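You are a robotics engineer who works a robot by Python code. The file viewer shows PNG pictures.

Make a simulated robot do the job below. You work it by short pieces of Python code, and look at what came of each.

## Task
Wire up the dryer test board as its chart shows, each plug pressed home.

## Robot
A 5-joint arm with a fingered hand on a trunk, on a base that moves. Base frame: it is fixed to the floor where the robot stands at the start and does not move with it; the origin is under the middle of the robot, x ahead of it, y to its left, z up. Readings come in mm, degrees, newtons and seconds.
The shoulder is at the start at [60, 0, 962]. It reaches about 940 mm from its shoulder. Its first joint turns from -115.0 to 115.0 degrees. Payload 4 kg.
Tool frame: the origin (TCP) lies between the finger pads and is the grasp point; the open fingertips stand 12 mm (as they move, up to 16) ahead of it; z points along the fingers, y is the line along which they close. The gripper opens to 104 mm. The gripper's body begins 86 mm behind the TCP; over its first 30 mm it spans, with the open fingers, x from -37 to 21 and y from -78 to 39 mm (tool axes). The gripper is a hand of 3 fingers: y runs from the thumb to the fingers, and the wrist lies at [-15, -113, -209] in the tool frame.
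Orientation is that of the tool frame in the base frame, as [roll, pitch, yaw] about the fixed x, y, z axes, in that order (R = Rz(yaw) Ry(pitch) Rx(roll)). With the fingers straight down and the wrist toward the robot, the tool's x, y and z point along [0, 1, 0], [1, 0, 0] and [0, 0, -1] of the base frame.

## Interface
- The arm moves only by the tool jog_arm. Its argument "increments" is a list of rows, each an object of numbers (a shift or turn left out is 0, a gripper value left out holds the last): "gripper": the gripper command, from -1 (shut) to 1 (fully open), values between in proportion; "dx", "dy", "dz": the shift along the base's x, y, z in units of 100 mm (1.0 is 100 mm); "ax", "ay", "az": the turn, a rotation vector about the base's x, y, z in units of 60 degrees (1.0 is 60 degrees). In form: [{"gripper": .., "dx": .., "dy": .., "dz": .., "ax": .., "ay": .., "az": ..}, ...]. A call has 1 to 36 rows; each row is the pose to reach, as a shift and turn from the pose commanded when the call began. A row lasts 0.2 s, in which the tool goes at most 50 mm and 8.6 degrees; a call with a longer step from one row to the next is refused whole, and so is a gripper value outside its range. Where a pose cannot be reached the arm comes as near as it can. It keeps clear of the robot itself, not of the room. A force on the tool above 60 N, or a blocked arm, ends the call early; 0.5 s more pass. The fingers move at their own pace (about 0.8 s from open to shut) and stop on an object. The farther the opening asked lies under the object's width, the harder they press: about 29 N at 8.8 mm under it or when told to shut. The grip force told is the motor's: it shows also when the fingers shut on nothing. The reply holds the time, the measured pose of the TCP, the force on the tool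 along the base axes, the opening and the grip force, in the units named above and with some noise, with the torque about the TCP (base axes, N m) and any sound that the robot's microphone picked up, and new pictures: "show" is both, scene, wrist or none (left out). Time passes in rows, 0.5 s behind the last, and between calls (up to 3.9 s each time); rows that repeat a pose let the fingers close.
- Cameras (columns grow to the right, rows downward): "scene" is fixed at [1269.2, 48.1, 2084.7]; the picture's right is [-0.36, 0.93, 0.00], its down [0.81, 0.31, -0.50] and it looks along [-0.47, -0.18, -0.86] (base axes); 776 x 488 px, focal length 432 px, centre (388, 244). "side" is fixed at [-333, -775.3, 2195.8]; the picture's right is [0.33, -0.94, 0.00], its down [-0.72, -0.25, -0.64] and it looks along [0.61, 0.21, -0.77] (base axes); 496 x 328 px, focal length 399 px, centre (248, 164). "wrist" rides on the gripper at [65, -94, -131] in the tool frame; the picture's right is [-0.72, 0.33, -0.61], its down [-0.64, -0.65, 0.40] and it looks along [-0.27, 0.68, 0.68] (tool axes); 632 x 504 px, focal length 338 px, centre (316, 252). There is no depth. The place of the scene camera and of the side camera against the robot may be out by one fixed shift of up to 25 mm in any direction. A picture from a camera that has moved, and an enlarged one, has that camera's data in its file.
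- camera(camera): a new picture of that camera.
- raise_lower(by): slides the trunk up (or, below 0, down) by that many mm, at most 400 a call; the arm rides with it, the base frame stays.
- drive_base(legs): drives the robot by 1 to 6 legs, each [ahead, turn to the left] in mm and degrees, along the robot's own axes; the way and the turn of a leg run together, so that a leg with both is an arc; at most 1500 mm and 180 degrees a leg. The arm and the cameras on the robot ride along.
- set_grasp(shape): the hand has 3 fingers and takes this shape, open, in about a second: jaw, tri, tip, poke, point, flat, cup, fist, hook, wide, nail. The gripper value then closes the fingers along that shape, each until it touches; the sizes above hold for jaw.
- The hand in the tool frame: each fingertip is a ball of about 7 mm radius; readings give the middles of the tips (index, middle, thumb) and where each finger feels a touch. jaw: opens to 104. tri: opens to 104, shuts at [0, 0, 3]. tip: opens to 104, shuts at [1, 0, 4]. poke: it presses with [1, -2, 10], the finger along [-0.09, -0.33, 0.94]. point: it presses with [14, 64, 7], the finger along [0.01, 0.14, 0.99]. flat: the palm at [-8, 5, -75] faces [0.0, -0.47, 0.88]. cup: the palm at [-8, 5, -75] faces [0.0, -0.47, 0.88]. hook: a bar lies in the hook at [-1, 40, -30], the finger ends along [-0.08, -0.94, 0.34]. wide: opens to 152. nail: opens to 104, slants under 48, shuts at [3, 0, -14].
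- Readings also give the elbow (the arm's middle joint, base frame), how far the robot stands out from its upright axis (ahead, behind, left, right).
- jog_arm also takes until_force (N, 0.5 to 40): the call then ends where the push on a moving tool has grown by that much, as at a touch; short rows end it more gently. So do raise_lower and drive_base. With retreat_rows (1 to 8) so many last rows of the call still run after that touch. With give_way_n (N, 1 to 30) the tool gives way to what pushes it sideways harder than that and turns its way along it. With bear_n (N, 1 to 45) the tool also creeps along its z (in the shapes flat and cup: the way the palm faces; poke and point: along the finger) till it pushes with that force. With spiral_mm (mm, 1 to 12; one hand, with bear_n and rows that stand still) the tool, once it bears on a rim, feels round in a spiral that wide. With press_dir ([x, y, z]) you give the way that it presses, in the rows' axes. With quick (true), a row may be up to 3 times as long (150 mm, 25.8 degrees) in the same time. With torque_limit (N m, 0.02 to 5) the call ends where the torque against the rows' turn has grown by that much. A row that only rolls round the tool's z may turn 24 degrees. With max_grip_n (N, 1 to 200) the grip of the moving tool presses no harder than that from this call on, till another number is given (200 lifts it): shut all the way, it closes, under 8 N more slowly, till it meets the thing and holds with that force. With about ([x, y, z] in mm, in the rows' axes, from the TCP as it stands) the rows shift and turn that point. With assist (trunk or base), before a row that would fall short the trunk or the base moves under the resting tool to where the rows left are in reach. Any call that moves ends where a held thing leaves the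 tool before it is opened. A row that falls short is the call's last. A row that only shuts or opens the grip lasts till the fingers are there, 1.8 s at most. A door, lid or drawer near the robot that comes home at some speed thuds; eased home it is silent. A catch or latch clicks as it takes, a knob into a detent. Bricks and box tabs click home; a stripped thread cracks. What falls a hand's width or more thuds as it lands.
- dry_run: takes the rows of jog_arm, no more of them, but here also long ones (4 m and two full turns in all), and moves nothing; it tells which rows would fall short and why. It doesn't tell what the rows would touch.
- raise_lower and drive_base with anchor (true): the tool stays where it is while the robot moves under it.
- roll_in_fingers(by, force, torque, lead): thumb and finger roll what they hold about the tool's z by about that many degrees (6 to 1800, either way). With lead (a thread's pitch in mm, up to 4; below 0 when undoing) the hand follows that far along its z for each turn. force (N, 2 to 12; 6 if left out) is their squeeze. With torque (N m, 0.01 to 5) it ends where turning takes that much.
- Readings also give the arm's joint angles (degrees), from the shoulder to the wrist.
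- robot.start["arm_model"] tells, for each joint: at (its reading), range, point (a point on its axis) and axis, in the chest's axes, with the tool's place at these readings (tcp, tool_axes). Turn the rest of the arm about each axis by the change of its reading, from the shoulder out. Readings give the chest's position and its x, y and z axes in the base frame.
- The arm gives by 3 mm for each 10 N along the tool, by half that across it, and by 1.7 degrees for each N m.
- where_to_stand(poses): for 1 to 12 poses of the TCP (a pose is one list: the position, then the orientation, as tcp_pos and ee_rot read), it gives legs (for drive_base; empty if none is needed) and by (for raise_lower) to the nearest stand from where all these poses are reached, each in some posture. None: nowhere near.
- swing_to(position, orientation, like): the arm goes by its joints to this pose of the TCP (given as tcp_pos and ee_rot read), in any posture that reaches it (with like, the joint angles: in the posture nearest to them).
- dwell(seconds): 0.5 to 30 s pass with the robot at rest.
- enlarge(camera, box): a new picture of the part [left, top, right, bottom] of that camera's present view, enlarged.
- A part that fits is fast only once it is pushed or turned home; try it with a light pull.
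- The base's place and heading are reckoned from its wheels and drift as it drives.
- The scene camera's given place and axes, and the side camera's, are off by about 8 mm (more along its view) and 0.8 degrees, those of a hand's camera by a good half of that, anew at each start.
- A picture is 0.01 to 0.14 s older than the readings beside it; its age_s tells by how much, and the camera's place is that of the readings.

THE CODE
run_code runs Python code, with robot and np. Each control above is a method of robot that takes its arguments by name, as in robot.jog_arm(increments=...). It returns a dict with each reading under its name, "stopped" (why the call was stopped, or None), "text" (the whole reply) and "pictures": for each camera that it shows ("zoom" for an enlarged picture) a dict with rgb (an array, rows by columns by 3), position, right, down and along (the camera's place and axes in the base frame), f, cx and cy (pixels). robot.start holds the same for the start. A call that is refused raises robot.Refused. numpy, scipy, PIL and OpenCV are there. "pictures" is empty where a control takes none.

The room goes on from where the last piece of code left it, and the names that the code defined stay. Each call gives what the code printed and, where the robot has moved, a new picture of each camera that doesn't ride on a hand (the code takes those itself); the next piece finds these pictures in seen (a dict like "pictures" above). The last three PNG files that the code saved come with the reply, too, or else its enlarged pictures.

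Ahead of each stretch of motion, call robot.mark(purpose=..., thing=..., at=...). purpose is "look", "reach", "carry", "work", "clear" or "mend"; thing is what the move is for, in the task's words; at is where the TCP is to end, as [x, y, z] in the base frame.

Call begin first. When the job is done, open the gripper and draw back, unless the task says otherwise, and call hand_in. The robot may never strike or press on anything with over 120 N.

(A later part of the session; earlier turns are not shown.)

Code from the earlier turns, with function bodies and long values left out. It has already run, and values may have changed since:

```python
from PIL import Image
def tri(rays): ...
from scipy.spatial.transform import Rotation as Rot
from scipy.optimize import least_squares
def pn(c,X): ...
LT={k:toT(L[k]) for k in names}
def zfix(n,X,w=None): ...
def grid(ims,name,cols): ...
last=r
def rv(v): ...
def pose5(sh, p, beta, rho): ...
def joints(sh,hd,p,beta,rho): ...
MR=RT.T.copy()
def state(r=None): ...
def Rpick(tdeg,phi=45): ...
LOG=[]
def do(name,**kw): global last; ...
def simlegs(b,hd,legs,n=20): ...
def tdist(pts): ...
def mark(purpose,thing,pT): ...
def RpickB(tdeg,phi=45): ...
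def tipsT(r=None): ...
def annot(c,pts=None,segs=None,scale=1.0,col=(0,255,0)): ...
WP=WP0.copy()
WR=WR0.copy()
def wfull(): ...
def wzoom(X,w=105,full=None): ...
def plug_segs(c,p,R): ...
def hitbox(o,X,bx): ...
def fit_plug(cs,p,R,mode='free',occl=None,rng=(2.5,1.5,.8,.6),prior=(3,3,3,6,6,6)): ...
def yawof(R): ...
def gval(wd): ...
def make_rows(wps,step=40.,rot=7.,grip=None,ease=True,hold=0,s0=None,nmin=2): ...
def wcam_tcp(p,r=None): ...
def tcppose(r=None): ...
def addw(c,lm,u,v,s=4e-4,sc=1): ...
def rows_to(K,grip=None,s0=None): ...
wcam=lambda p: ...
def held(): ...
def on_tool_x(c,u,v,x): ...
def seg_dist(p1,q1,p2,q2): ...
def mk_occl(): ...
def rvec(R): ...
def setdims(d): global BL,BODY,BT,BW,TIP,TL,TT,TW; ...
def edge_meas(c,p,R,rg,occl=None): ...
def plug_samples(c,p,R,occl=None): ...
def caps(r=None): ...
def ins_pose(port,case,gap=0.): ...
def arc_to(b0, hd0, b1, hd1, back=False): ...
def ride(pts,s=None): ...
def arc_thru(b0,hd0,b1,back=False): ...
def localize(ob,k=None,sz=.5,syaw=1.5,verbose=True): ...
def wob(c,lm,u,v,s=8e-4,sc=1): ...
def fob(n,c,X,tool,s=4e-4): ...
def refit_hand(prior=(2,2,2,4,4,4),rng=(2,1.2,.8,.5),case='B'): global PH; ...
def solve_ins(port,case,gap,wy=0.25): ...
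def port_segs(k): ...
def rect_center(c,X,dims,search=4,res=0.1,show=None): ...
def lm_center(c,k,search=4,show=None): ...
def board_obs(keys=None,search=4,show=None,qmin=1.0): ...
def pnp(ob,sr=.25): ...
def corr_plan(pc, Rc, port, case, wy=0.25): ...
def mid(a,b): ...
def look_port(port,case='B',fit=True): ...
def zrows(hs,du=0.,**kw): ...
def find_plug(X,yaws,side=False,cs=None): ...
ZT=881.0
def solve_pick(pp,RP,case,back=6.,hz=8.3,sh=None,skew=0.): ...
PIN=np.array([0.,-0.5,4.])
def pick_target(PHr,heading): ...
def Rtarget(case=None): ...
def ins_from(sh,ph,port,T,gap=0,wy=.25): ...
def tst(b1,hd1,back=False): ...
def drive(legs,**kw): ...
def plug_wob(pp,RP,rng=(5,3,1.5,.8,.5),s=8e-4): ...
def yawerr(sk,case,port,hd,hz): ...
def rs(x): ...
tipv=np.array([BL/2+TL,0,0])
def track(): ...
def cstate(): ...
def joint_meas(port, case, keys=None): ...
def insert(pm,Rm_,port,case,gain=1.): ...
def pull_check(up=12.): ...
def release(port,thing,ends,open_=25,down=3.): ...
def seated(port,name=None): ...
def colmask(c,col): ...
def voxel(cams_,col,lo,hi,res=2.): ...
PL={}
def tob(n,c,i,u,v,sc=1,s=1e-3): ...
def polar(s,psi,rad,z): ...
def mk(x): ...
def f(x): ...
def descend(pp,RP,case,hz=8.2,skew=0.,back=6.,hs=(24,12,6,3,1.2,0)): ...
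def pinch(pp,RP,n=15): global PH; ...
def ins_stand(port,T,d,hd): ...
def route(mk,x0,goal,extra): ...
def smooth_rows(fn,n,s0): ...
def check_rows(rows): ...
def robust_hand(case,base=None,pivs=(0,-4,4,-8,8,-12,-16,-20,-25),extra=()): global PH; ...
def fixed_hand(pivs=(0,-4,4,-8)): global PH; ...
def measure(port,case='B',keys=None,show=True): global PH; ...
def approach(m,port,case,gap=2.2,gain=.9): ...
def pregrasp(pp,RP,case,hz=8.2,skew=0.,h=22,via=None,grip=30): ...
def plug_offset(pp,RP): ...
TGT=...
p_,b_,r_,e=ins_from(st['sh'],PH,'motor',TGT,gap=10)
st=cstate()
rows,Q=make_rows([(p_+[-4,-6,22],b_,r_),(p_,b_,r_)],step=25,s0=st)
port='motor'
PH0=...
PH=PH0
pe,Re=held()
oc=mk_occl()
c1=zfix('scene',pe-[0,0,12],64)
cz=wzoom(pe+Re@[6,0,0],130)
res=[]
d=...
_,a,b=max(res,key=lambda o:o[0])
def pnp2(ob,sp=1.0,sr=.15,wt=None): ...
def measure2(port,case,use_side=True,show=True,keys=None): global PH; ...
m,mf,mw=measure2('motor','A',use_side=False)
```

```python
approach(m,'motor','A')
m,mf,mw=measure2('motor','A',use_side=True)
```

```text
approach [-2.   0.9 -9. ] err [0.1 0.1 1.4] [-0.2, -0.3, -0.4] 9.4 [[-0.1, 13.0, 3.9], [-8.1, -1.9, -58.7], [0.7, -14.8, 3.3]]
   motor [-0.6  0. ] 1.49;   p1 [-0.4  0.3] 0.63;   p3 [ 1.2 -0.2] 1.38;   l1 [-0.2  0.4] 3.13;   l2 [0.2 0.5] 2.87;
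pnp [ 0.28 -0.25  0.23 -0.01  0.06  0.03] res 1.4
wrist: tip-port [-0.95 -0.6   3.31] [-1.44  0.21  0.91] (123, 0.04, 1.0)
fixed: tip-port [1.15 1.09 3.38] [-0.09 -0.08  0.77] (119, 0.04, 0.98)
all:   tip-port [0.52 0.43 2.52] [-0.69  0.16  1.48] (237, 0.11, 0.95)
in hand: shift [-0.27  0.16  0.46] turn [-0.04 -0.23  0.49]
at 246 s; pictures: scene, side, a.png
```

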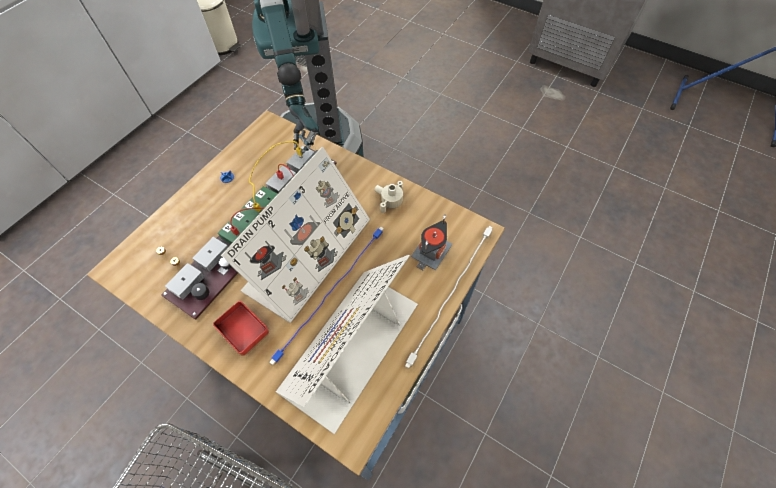

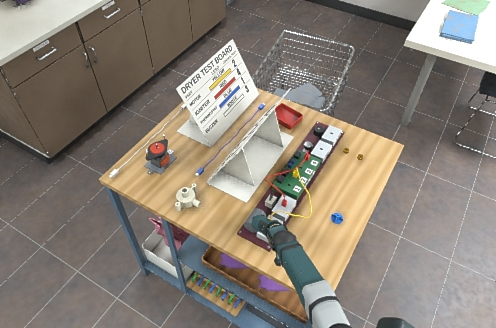

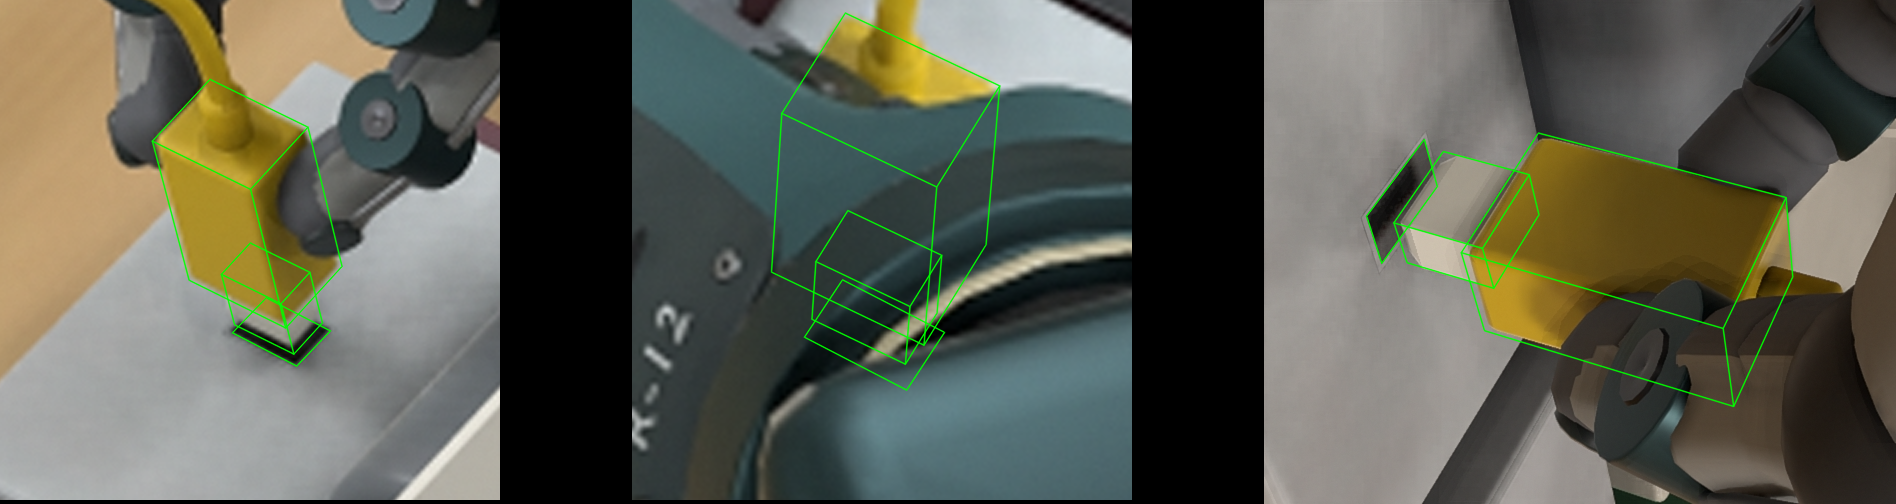

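```python
mark('work','press the yellow plug home in the motor port',state()['p']-[0,0,14])
ok,p0_=insert(*m,'motor','A',gain=.9)
if ok and last.get('heard'):
    fz,dz=pull_check(12.5)
    grid(seated('motor'),'a.png',2)
```

```text
phase 1 stopped in row 9: the force on the tool changed by as much as was asked; the commanded pose now lies on the row's line, as far along as the tool got [-0.4  0.1 -5.1] [-0.1 -0.8  0. ] None 22.2
at 248 s; pictures: scene, side
```

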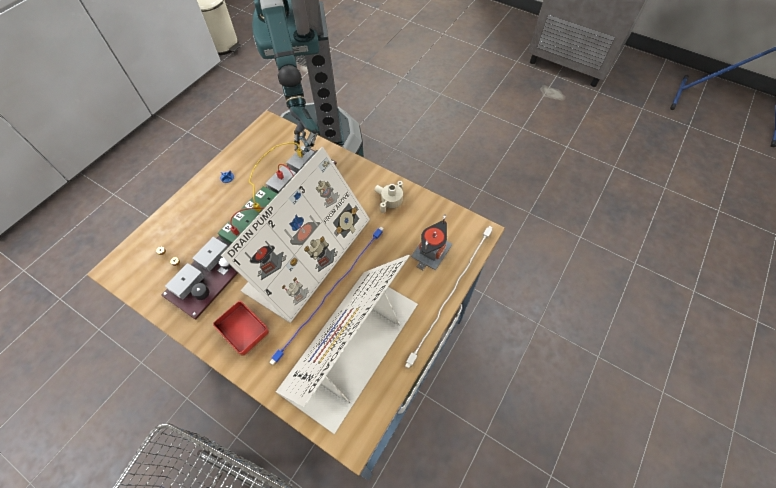

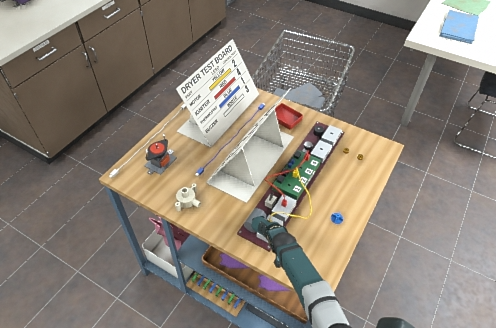

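```python
print(last['text'][:900])
m,mf,mw=measure2('motor','A',use_side=True,keys=['l1','l2','p3'])
```

```text
time: 248.2
tcp_pos: [418.3, -615.7, 953.9]
ee_rot: [-178.1, 45.6, 167.5]
wrist_force: [-0.3, -0.7, 0.0]
moment: [0.04, -0.01, -0.02]
grip_width: 13.3
finger_force: 22.2
shape: tip
fingertips: [[0.6, 12.9, 4.5], [-8.1, -1.9, -58.7], [0.8, -14.1, 1.9]]
touch: [[1.0, 9.0, 2.8], -, [1.2, -8.4, 3.1]]
joint angles: [-96.2, 53.4, 0.0, 62.4, 0.0, 9.0, -60.8]
elbow: [-28.2, -866.5, 1232.8]
joints allow a turn about the tool's z of: [0.0, 0.0]
trunk travel left (down, up): [-575.0, 415.0]
robot x, y, heading: [-304.2, -968.1, -64.1]
stands out: [286.0, 286.0, 825.0, 326.0]
chest position: [-303.7, -968.4, 1061.8]
chest axes: [[0.434, -0.9009, 0.0], [0.9009, 0.434, -0.0003], [0.0003, 0.0001, 1.0]]
stopped in row 9: the force on the tool changed by as much as was asked; the commanded pose now lies on the row's line, as far along as the tool got
   l1 [-5.  -1.6] 0.0;   l2 [-1.7 -1.8] 0.32;   p3 [-5.  -2.6] 0.0;
wrist: tip-port [-1.91 -1.57 -3.97] [-3.24 -0.17  1.29] (98, 0.03, 0.98)
fixed: tip-port [ 0.53 -0.18 -4.1 ] [-1.98 -1.18  1.31] (102, 0.05, 0.97)
all:   tip-port [-0.18 -0.2  -4.65] [-1.47 -0.49  1.73] (208, 0.14, 0.84)
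in hand: shift [-0.67 -0.05 -0.23] turn [-0.43  0.71  1.41]
at 248 s; pictures: a.png
```

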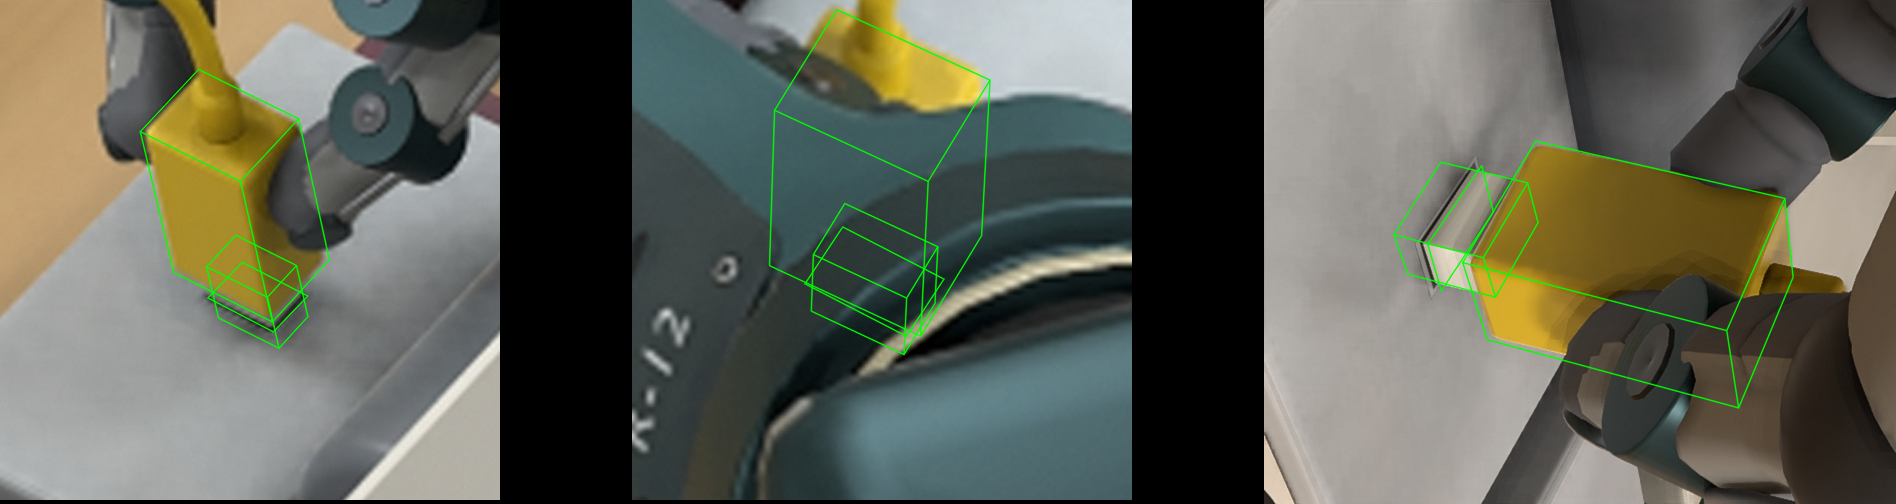

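```python
r=do('jog_arm',increments=zrows(-np.arange(1,13)*1.3),until_force=15); d=state()['p']-p0_
print('phase 2',r['stopped'],d.round(1),(MR@np.array(r['wrist_force'])).round(1),'heard',r.get('heard'),r['finger_force'])
if r.get('heard'):
    grid(seated('motor'),'a.png',2)
    fz,dz=pull_check(12.5)
    grid(seated('motor'),'b.png',2)
```

```text
phase 2 stopped in row 12: the force on the tool changed by as much as was asked; the commanded pose now lies on the row's line, as far along as the tool got [ 0.7  0.5 -7.5] [0.1 0.  4. ] heard None 21.9
at 251 s; pictures: scene, side
```

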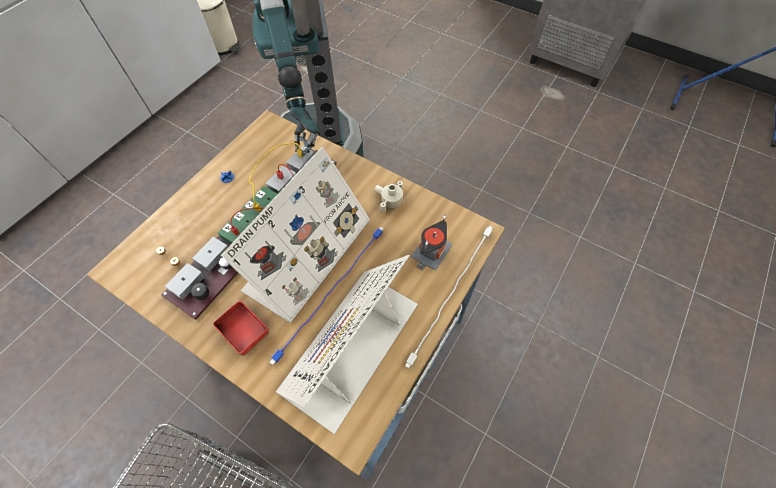

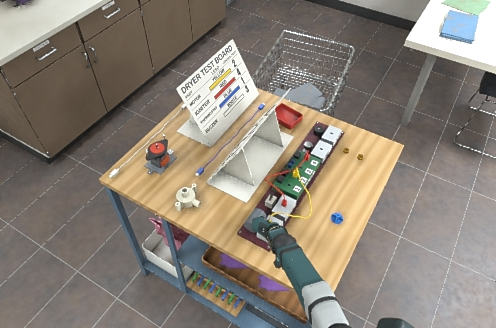

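```python
print(last['text'][:420])
m,mf,mw=measure2('motor','A',use_side=True,keys=['l1'])
for n,kw,r in LOG:
    if r.get('heard'): print(n,kw.get('until_force'),len(kw.get('increments',[])),r['heard'],r['wrist_force'],r['stopped'],r['fingertips'],r['finger_force'])
Image.fromarray(wfull()['rgb']).resize((1264,1008)).save('b.png')
```

```text
time: 251.0
tcp_pos: [419.5, -615.6, 951.5]
ee_rot: [-178.5, 46.1, 167.1]
wrist_force: [0.1, 0.0, 4.0]
moment: [-0.03, -0.01, -0.05]
grip_width: 13.1
finger_force: 21.9
shape: tip
fingertips: [[2.9, 13.4, 4.5], [-8.1, -1.9, -58.7], [2.2, -13.8, 2.6]]
touch: [[3.6, 8.8, 4.0], -, [1.8, -8.8, 3.1]]
joint angles: [-96.2, 53.6, 0.0, 62.7, 0.0, 8.1, -60.7]
elbow: [-25.2, -868.6, 1232.3]
joints allow a turn about the tool's
   l1 [-1.2 -0.5] 3.05;
pnp [ 0.    0.13  0.17  0.   -0.01  0.01] res 0.1
wrist: tip-port [-0.77 -1.3  -6.49] [-3.98 -1.37  1.45] (80, 0.02, 0.96)
fixed: tip-port [ 0.68  0.22 -5.93] [-2.8  -1.53  1.66] (106, 0.06, 0.91)
all:   tip-port [ 0.06 -0.47 -6.89] [-2.88 -1.48  1.93] (196, 0.11, 0.91)
in hand: shift [0.06 0.2  1.43] turn [-0.31  0.47  1.71]
jog_arm 15 10 snap [1.6, -0.5, 11.1] None [[1.0, 11.9, 3.3], [-9.0, -1.6, -58.6], [1.7, -13.5, 1.4]] 28.8
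jog_arm 15 10 snap [-3.2, -1.8, 11.2] None [[0.6, 8.6, 3.9], [-8.5, -2.4, -58.9], [-1.2, -13.1, 2.2]] 28.9
jog_arm 15 10 snap [0.9, 0.9, 12.0] None [[0.9, 12.7, 2.7], [-9.6, -2.9, -58.7], [1.6, -11.9, 2.5]] 22.1
at 251 s; pictures: a.png, b.png
```

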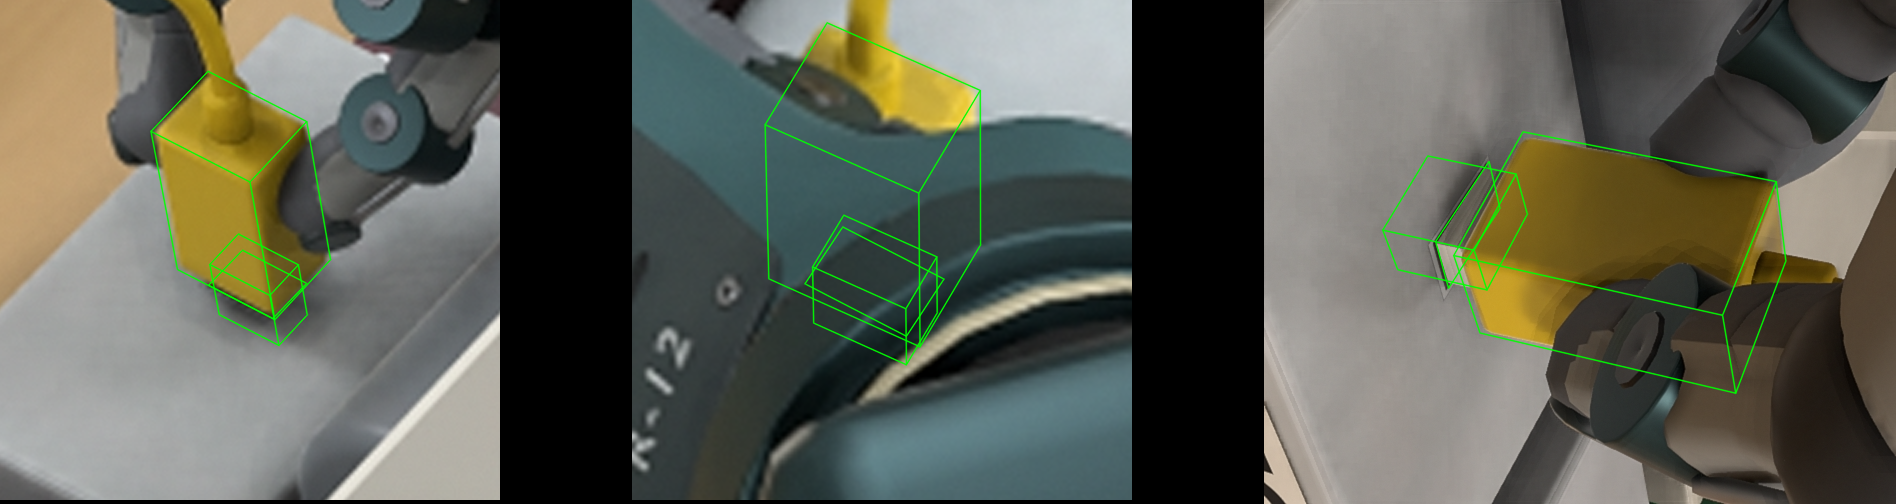

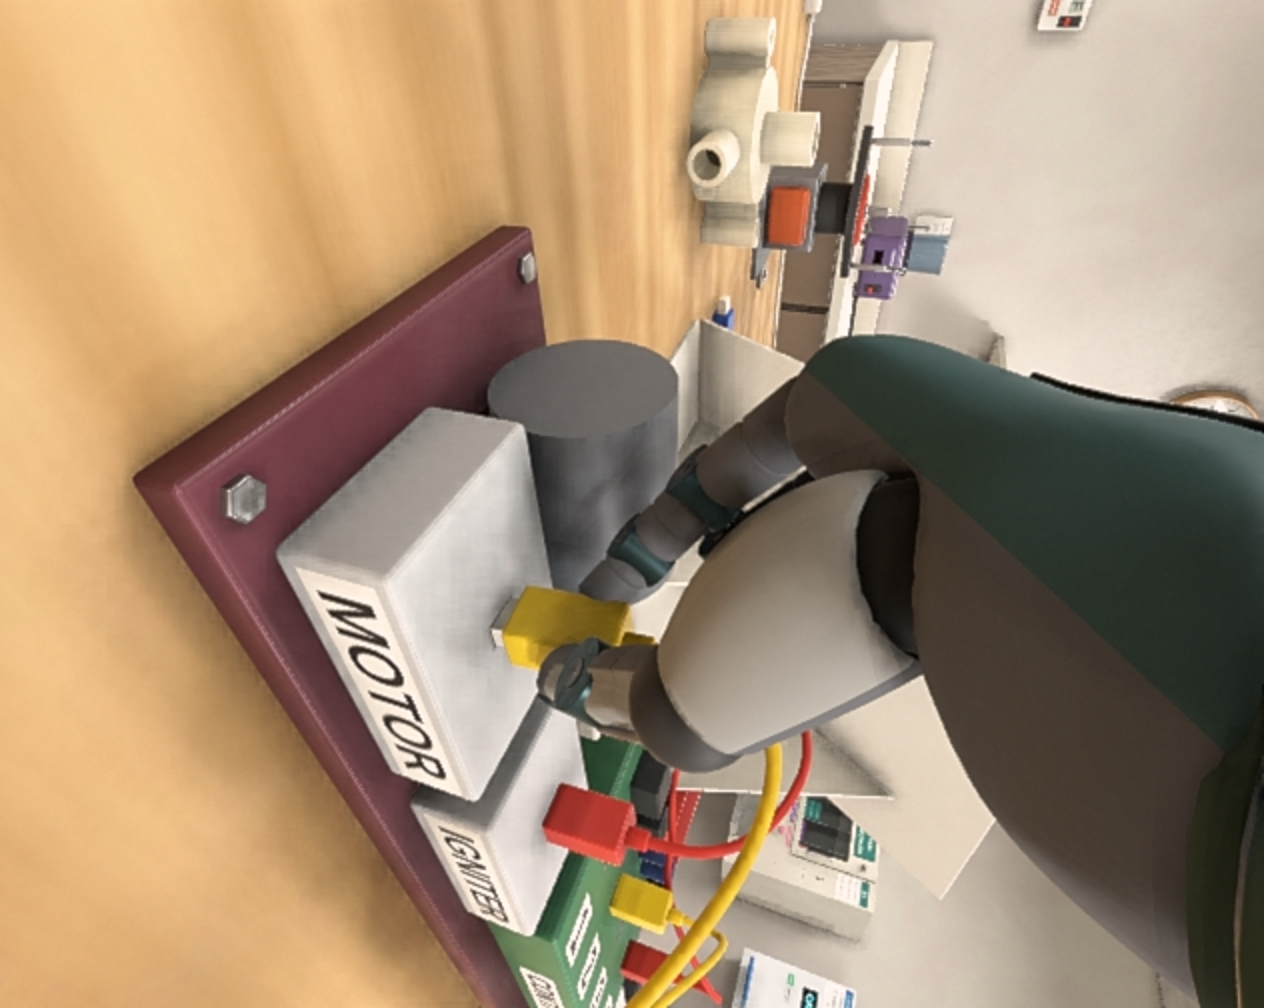

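```python
s=state()
K=[(s['p']+np.array([.4,-1.1,0])*min(1,(i+1)/3)+[0,0,-1.3*(i+1)],s['beta'],s['rho']) for i in range(12)]
r=do('jog_arm',increments=rows_to(K),until_force=20); d=state()['p']-p0_
print('phase 3',r['stopped'],d.round(1),(MR@np.array(r['wrist_force'])).round(1),'heard',r.get('heard'),r['finger_force'],r['fingertips'])
grid(seated('motor'),'a.png',2)
```

```text
phase 3 None [ -2.1  -0.5 -14.4] [-0.5 -0.1 17.5] heard snap 22.0 [[0.7, 12.7, 4.0], [-8.1, -1.9, -58.7], [0.9, -14.1, 3.3]]
motor tip-port [  0.8    0.51 -10.89] [ 1.3 -1.9 -0.2] (120, 0.07, 0.98)
at 254 s; pictures: scene, side, a.png
```

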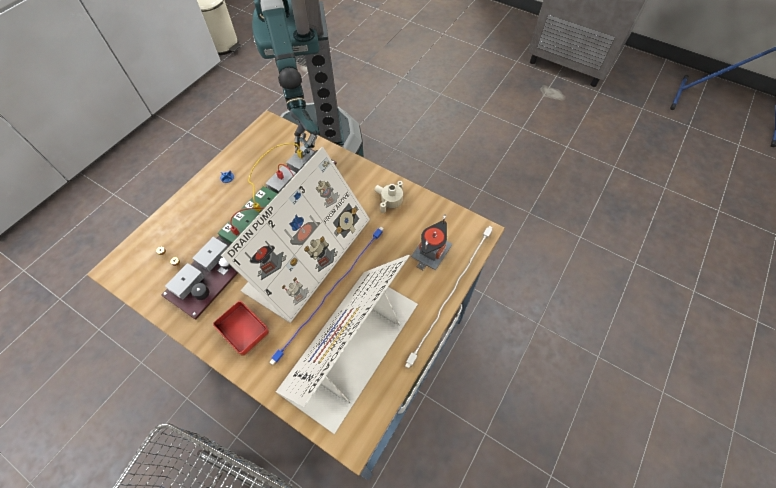

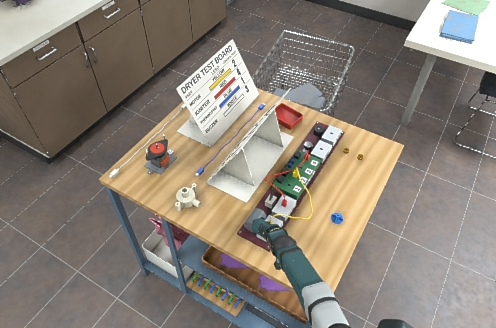

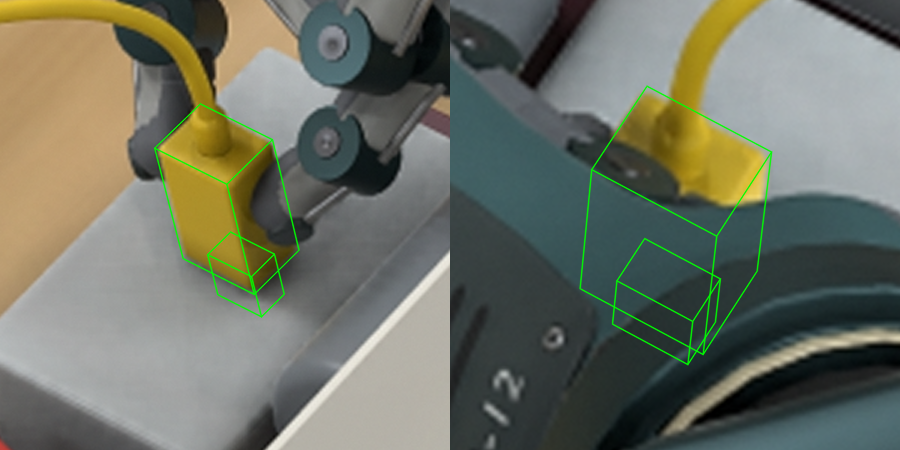

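```python
fz,dz=pull_check(16.5)
ims=seated('motor')
H=np.array([110,640,915.])
c1=zfix('scene',H,100); c2=zfix('side',H,70); cw_=wzoom(H,170)
def gridpts(z): return np.array([[u,v,z] for u in range(50,201,50) for v in range(550,701,50)],float)
grid([annot(c1,gridpts(ZT)),annot(c2,gridpts(ZT),scale=1.5),annot(cw_,gridpts(ZT))],'a.png',3)
print(c1.rgb.shape,c2.rgb.shape,cw_.rgb.shape)
```

```text
pull [ 1.9 -0.7 -3.2] rose 2.8 None
motor tip-port [  1.01   0.86 -10.44] [ 2.5 -1.7 -1.5] (93, 0.06, 0.99)
(488, 776, 3) (328, 496, 3) (504, 632, 3)
at 255 s; pictures: scene, side
```

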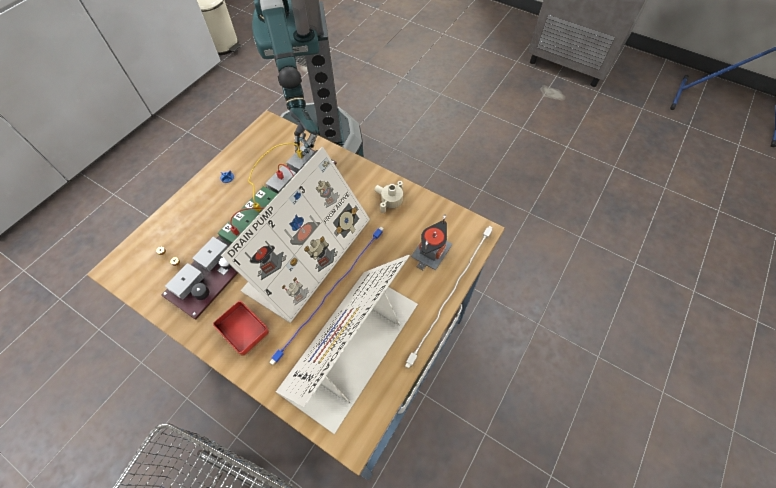

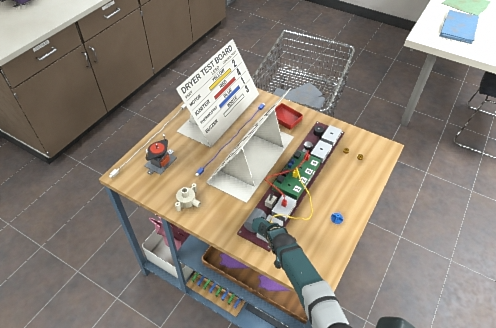

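```python
grid([annot(c1,gridpts(ZT)),annot(c2,gridpts(ZT),scale=1.5)],'h1.png',2)
Image.fromarray(annot(cw_,gridpts(ZT),scale=1.5)).save('h2.png')
```

```text
at 255 s; pictures: h1.png, h2.png
```

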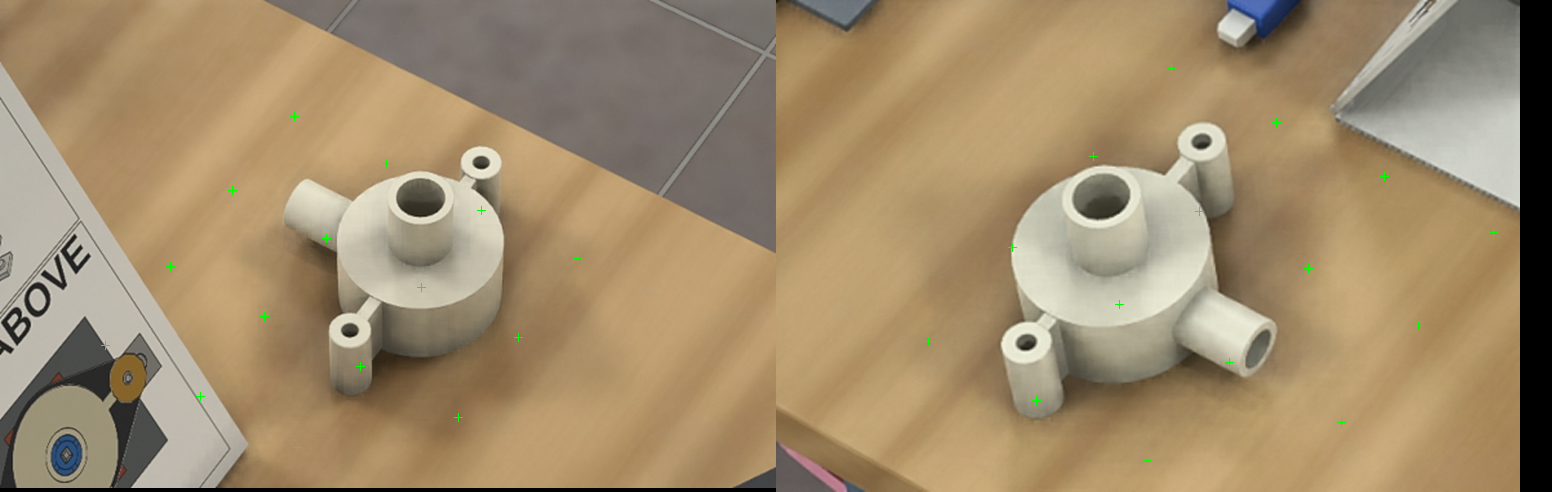

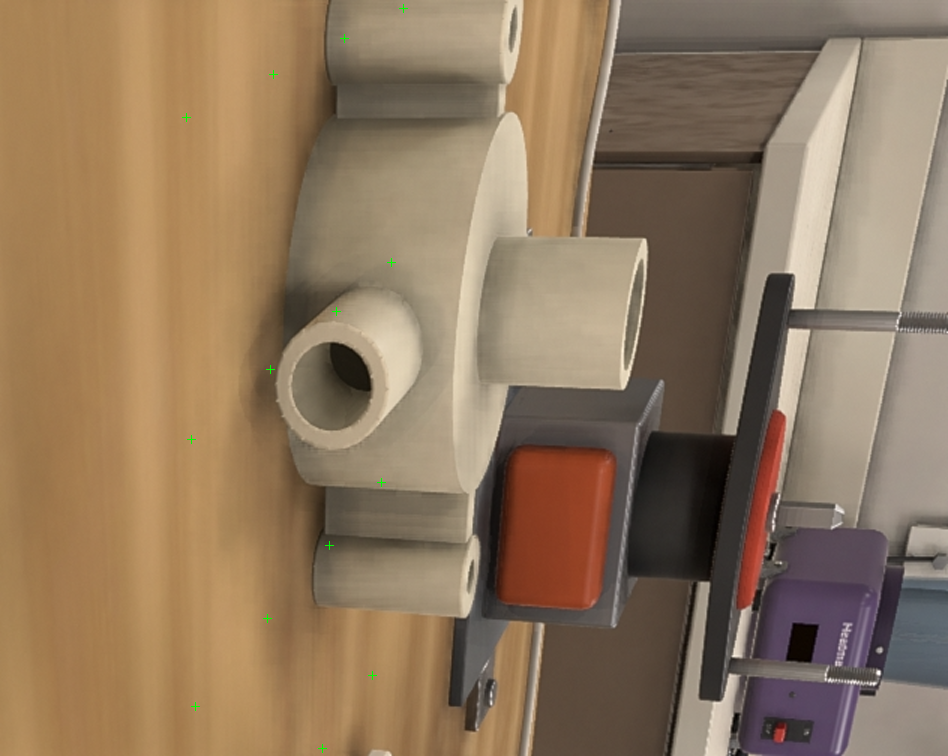

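```python
def T2(a,b): return tri([c1,c2],[np.array(a,float),(np.array(b,float)-[776,0])/1.5])
try:
    for n,a,b in [('lug far',(349,330),(1201,141)),('lug near',(481,162),(1025,342)),('spout',(420,197),(1102,193)),('pipe end',(296,200),(1259,349))]: print(n,T2(a,b))
except Exception as e: print(e)
s=state(); cp=s['p']+s['R']@WP; print(cp)
d1=zfix('scene',cp,130); d2=zfix('side',cp,110)
grid([annot(d1,cp),annot(d2,cp,scale=1.5)],'h1.png',2)
```

```text
tri() takes 1 positional argument but 2 were given
[   2.44338687  201.15880566 1000.06238906]
at 255 s; pictures: h1.png
```

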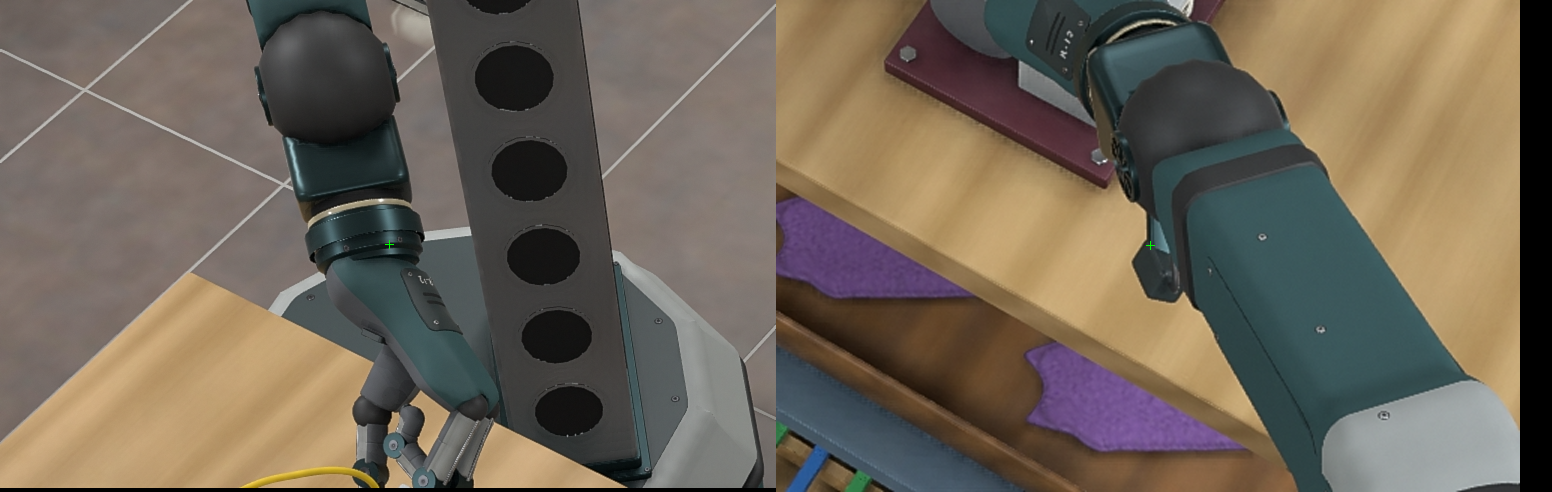

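```python
def slant_pose(sh,P,phi,fam='A',pin=None,x0=None):
    # tool pose with the pinch at P, closing line level, slant phi; returns p,beta,rho,plug yaw
    pin=PIN if pin is None else pin; mk=Rpick if fam=='A' else RpickB; sg=1 if fam=='A' else -1
    h=np.degrees(np.arctan2(*(np.asarray(P)-sh)[1::-1]))
    def f(x):
        R=mk(x[0],phi); return Rot.from_matrix(pose5(sh,P-R@pin,x[1],x[2])[0]@R.T).as_rotvec()
    s=least_squares(f,x0 if x0 is not None else [h+sg*(90-phi),143-abs(phi)*.4,sg*phi*1.3]); R=mk(s.x[0],phi)
    return P-R@pin,s.x[1],s.x[2],s.x[0],np.degrees(np.linalg.norm(s.fun))
print(PL.keys())
pp,RP,cs=find_plug(PL['wh_near'][0],[180]); 
P=pp-RP[:,0]*5; P[2]=ZT+8.2
for shx in ([-334,517,1062.],[-345,540,1062.]):
    shx=np.array(shx)
    for phi in(-45,-38,-20,0,20,45,55):
        p,b,r_,t,e=slant_pose(shx,P,phi); j=joints(shx,-30,p,b,r_); print(phi,round(t,1),round(b,1),round(r_,1),round(e,2),j[0].round(),round(j[1]))
for z,L in((1170,470),(1480,420),(1480,600),(1500,560)):
    s=state(); p=polar(s,47,L,z); j=joints(s['sh'],s['hd'],p,124,-60); print(z,L,None if j[0] is None else j[0].round(),round(j[1]))
c1=zfix('scene',[130,900,920],170); c2=zfix('side',[130,900,920],110)
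G=np.array([[u,v,ZT] for u in range(0,301,50) for v in range(750,1001,50)],float)
grid([annot(c1,G),annot(c2,G,scale=1.5)],'a.png',2)
```

```text
dict_keys(['yel_near', 'yel_far', 'wh_far', 'wh_near', 'blue_near', 'blue_far'])
plug [ 53.3 983.6 887.2] yaw -179.9 (298, 0.11, 0.97)
-45 185.5 124.4 -59.0 0.0 [-82.  32. 116. -23. -59.] 431
-38 181.2 129.0 -52.4 0.0 [-82.  31. 113. -15. -52.] 447
-20 165.0 138.6 -31.2 0.0 [-81.  32. 105.   2. -31.] 484
0 138.5 143.0 -0.0 0.0 [-79.  33. 101.   8.  -0.] 499
20 112.5 138.6 31.2 0.0 [-77.  32. 107.  -1.  31.] 471
45 93.0 124.4 59.0 0.0 [-76.  33. 119. -28.  59.] 417
55 88.7 117.3 67.1 0.0 [-76.  36. 122. -41.  67.] 402
-45 183.3 124.4 -59.0 0.0 [-80.  31. 118. -24. -59.] 421
-38 179.0 129.0 -52.4 0.0 [-80.  30. 115. -16. -52.] 437
-20 162.8 138.6 -31.2 0.0 [-78.  31. 107.   1. -31.] 474
0 136.3 143.0 0.0 0.0 [-76.  32. 103.   7.   0.] 489
20 110.2 138.6 31.2 0.0 [-75.  31. 110.  -2.  31.] 461
45 90.7 124.4 59.0 0.0 [-74.  32. 121. -29.  59.] 407
55 86.4 117.3 67.1 0.0 [-74.  35. 124. -42.  67.] 392
1170 470 [-98. -16. 123.  16. -60.] 395
1480 420 [-98. -11.  65.  69. -60.] 624
1480 600 None 714
1500 560 None 707
at 255 s; pictures: a.png
```

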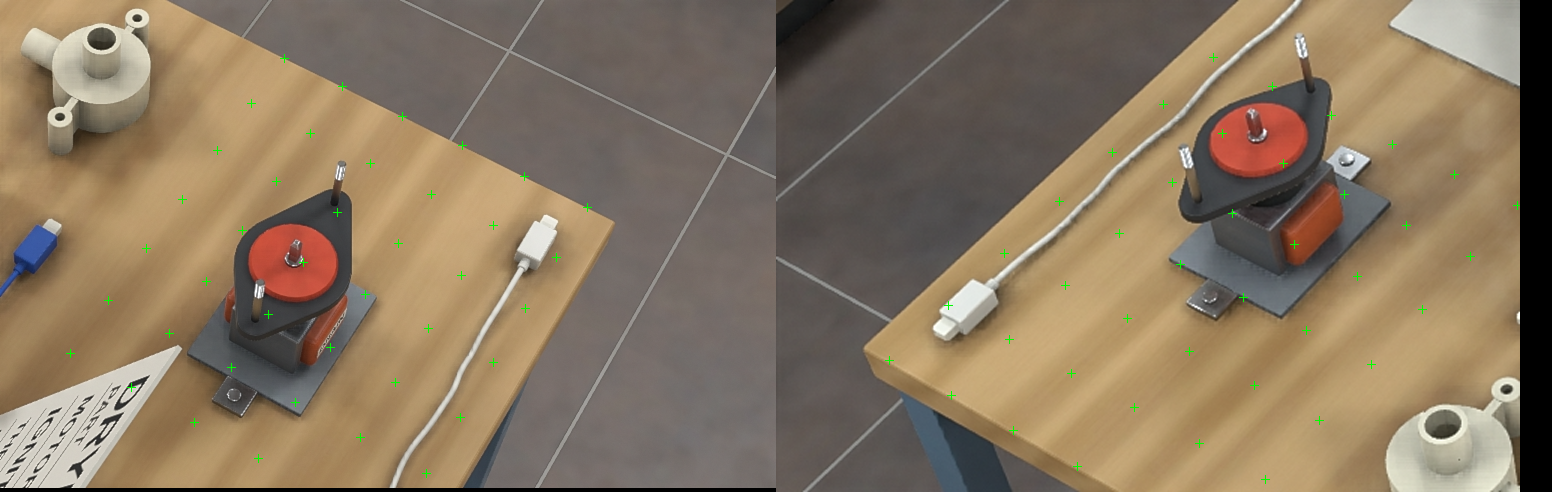

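```python
s=state(); e=polar(s,46,505,1150); print(joints(s['sh'],s['hd'],e,128,-53)[:2])
release('motor','yellow plug in the motor port',[(e,128,-53)],open_=25,down=3.)
print(state()['p'].round(),last['joint angles'],last['stands out'])
legs=tst([-385,555],-40,back=True); s=state(); pts=simlegs(s['base'],s['hd'],legs); print(legs,tdist(pts).min(),ride(pts)[::5].round().tolist())
grid(seated('motor'),'a.png',2)
```

```text
(array([-96.403373  ,  -7.43271317, 116.73942915,  18.69328402,
       -53.        ]), np.float64(427.78804749321847))
release None [-0.3, 0.5, 0.8] None 17
[ -65.   78. 1152.] [-96.2, -7.6, 0.0, 116.5, 0.0, 19.0, -53.3] [286.0, 286.0, 535.0, 326.0]
[[0.0, -47.0], [-797.2, 0.0], [0.0, 55.2]] 385.64870338660734 [[-53.0, 62.0], [0.0, -27.0], [34.0, -125.0], [47.0, -227.0], [45.0, -270.0], [63.0, -72.0], [81.0, 127.0], [99.0, 325.0], [117.0, 508.0], [113.0, 629.0], [81.0, 746.0], [22.0, 852.0]]
motor tip-port [ -0.    -0.41 -11.28] [ 0.1  0.  -1.7] (263, 0.09, 0.93)
at 259 s; pictures: scene, side, a.png
```

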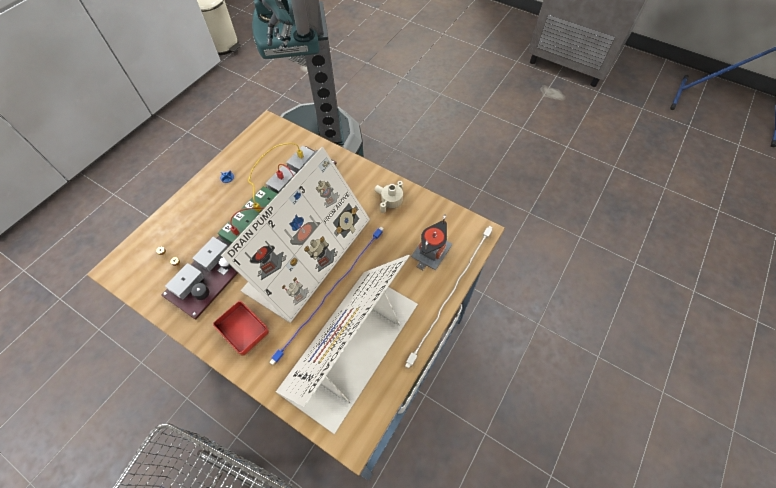

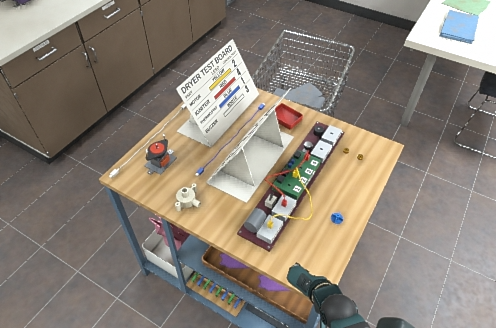

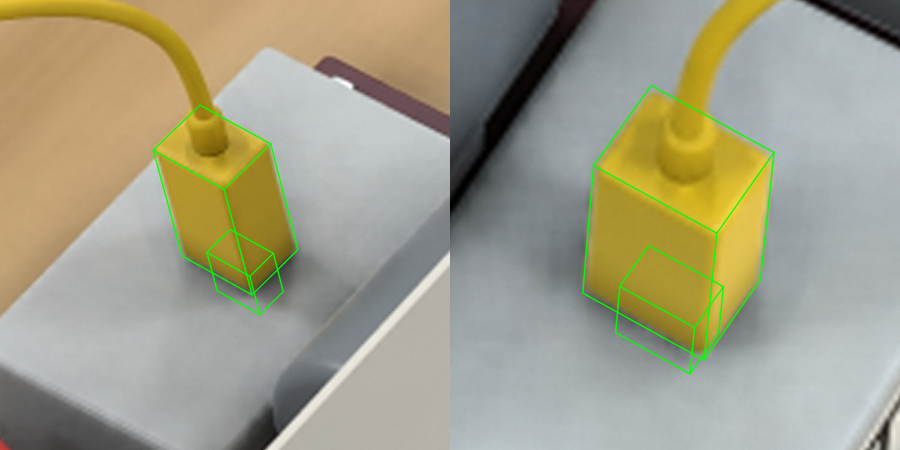

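```python
mark('reach','white lead, near plug',P)
r=drive(legs)
w=wfull(); cw=wcam(w); print(cw.proj(pp))
tp=tipsT(); print(tp.round())
d1=zfix('scene',tp[[0,2]].mean(0),64); d2=zfix('side',tp[[0,2]].mean(0),42)
grid([annot(cw,None,plug_segs(cw,pp,RP)),annot(d1,tp[[0,2]]),annot(d2,tp[[0,2]],scale=1.5)],'a.png',3)
```

```text
legs [[0.0, -47.0], [-797.2, 0.0], [0.0, 55.2]] min clearance 386.0 end [-386.  555.  -40.]
stopped None cut None heard None base [-379.  548.] -41.3 tcp [ -26.  912. 1152.] t 267.4
[113.43930878 279.83777365]
[[ -26.  936. 1149.]
 [ -50.  908. 1195.]
 [ -22.  887. 1150.]]
at 267 s; pictures: scene, side
```

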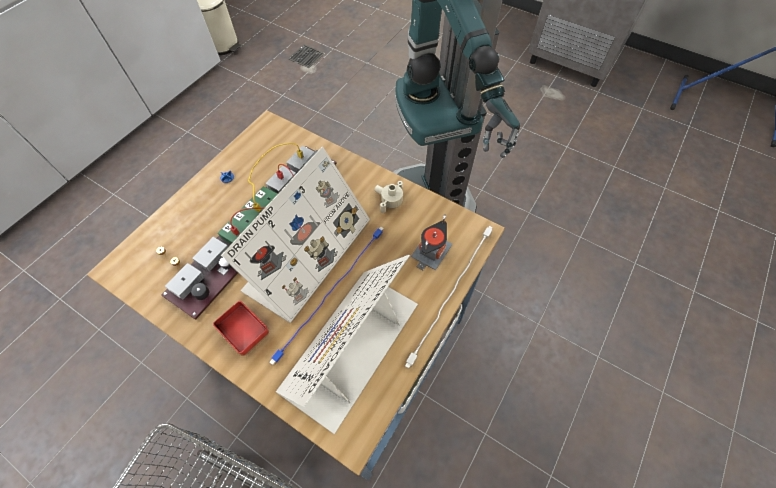

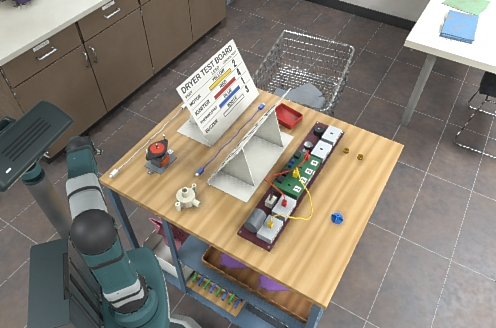

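```python
far=PL['wh_far']
grid([annot(cw,None,plug_segs(cw,pp,RP)+plug_segs(cw,*far)),annot(d1,tp[[0,2]])],'a.png',2)
```

```text
at 267 s; pictures: a.png
```

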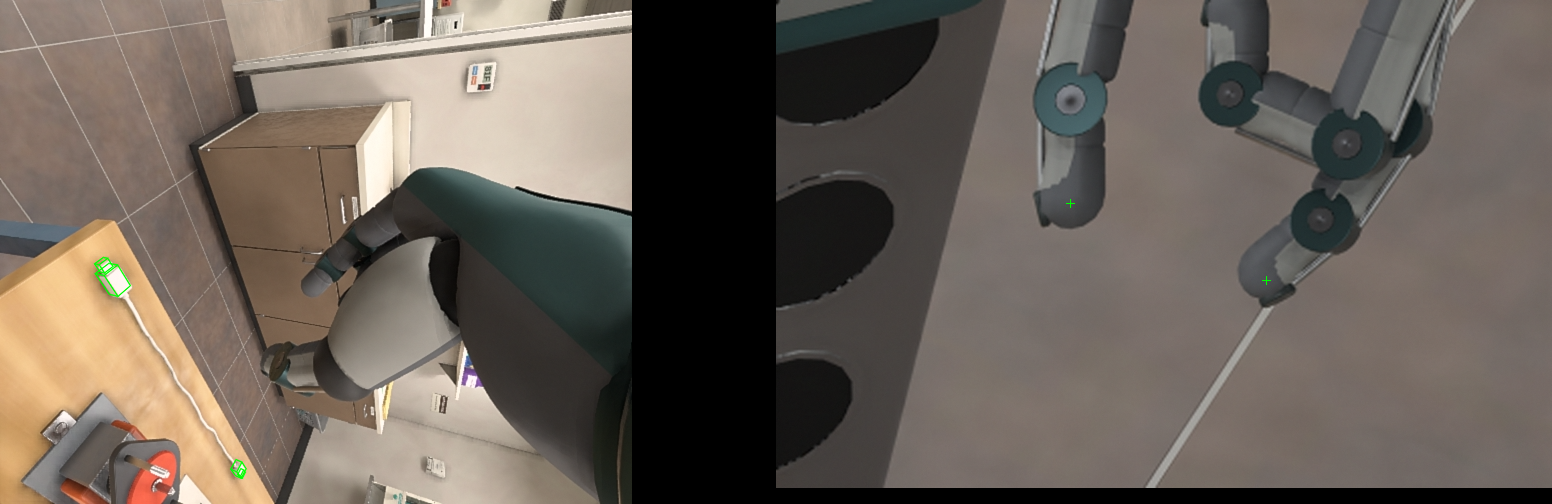

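```python
from scipy.optimize import brentq
o1,i1=plug_wob(pp,RP); o2,i2=plug_wob(*far); localize([o1,o2],syaw=.7)
def solve_slant(pp,RP,fam='A',back=5.,hz=8.2,sh=None,skew=0.):
    sh=state()['sh'] if sh is None else sh; P=pp-RP[:,0]*back; P[2]=ZT+hz; t=yawof(RP)+skew
    phi=brentq(lambda a:(slant_pose(sh,P,a,fam)[3]-t+180)%360-180,-58,62); p,b,r_,_,_=slant_pose(sh,P,phi,fam); return p,b,r_,phi,P
st=cstate(); pg,b_,r_,phi,P=solve_slant(pp,RP); print(phi,pg.round(1),b_,r_,joints(st['sh'],st['hd'],pg,b_,r_)[:2])
rows,Q=make_rows([(pg+[-10,-8,75],b_,r_),(pg+[0,0,22],b_,r_)],step=32,s0=st,grip=gval(30)); d=robot.dry_run(increments=rows)['text']; print(d[:40],len(rows))
if d.startswith('every'):
    r=do('jog_arm',increments=rows); print(r['stopped'],(state()['p']-pg).round(1))
    off,im=plug_offset(pp,RP)
    tp=tipsT(); d1=zfix('scene',tp[[0,2]].mean(0)-[0,0,10],64)
    grid([im,annot(d1,tp[[0,2]],plug_segs(d1,pp,RP))],'a.png',2)
```

```text
wrist sees plug off by [-1.3 -3.5  8.5] 1.1 (147, 0.04, 1.0)
wrist sees plug off by [-16.7  -6.1   8.8] 0.3 (123, 0.03, 1.0)
stand 13 [ 4.5  31.31  0.32  4.61] sd [0.95 0.38 0.47 0.07] [('wrist', [-0.2, -0.2]), ('wrist', [1.1, 0.4])]
-35.76716871790568 [ 55.9 984.1 892.4] 130.391880448614 -50.123108390411616 (array([-93.43362222,  32.69704445, 109.42240436, -11.72756837,
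       -50.12310839]), np.float64(462.09063331132467))
every row is in reach
fingertips at the  11
None [ 1.  -1.5 22.8]
wrist: off [-1.5 -2.6  1.1] at table height [-0.1 -1.6  0. ] yaw 0.4 (144, 0.03, 1.0)
at 270 s; pictures: scene, side, a.png
```

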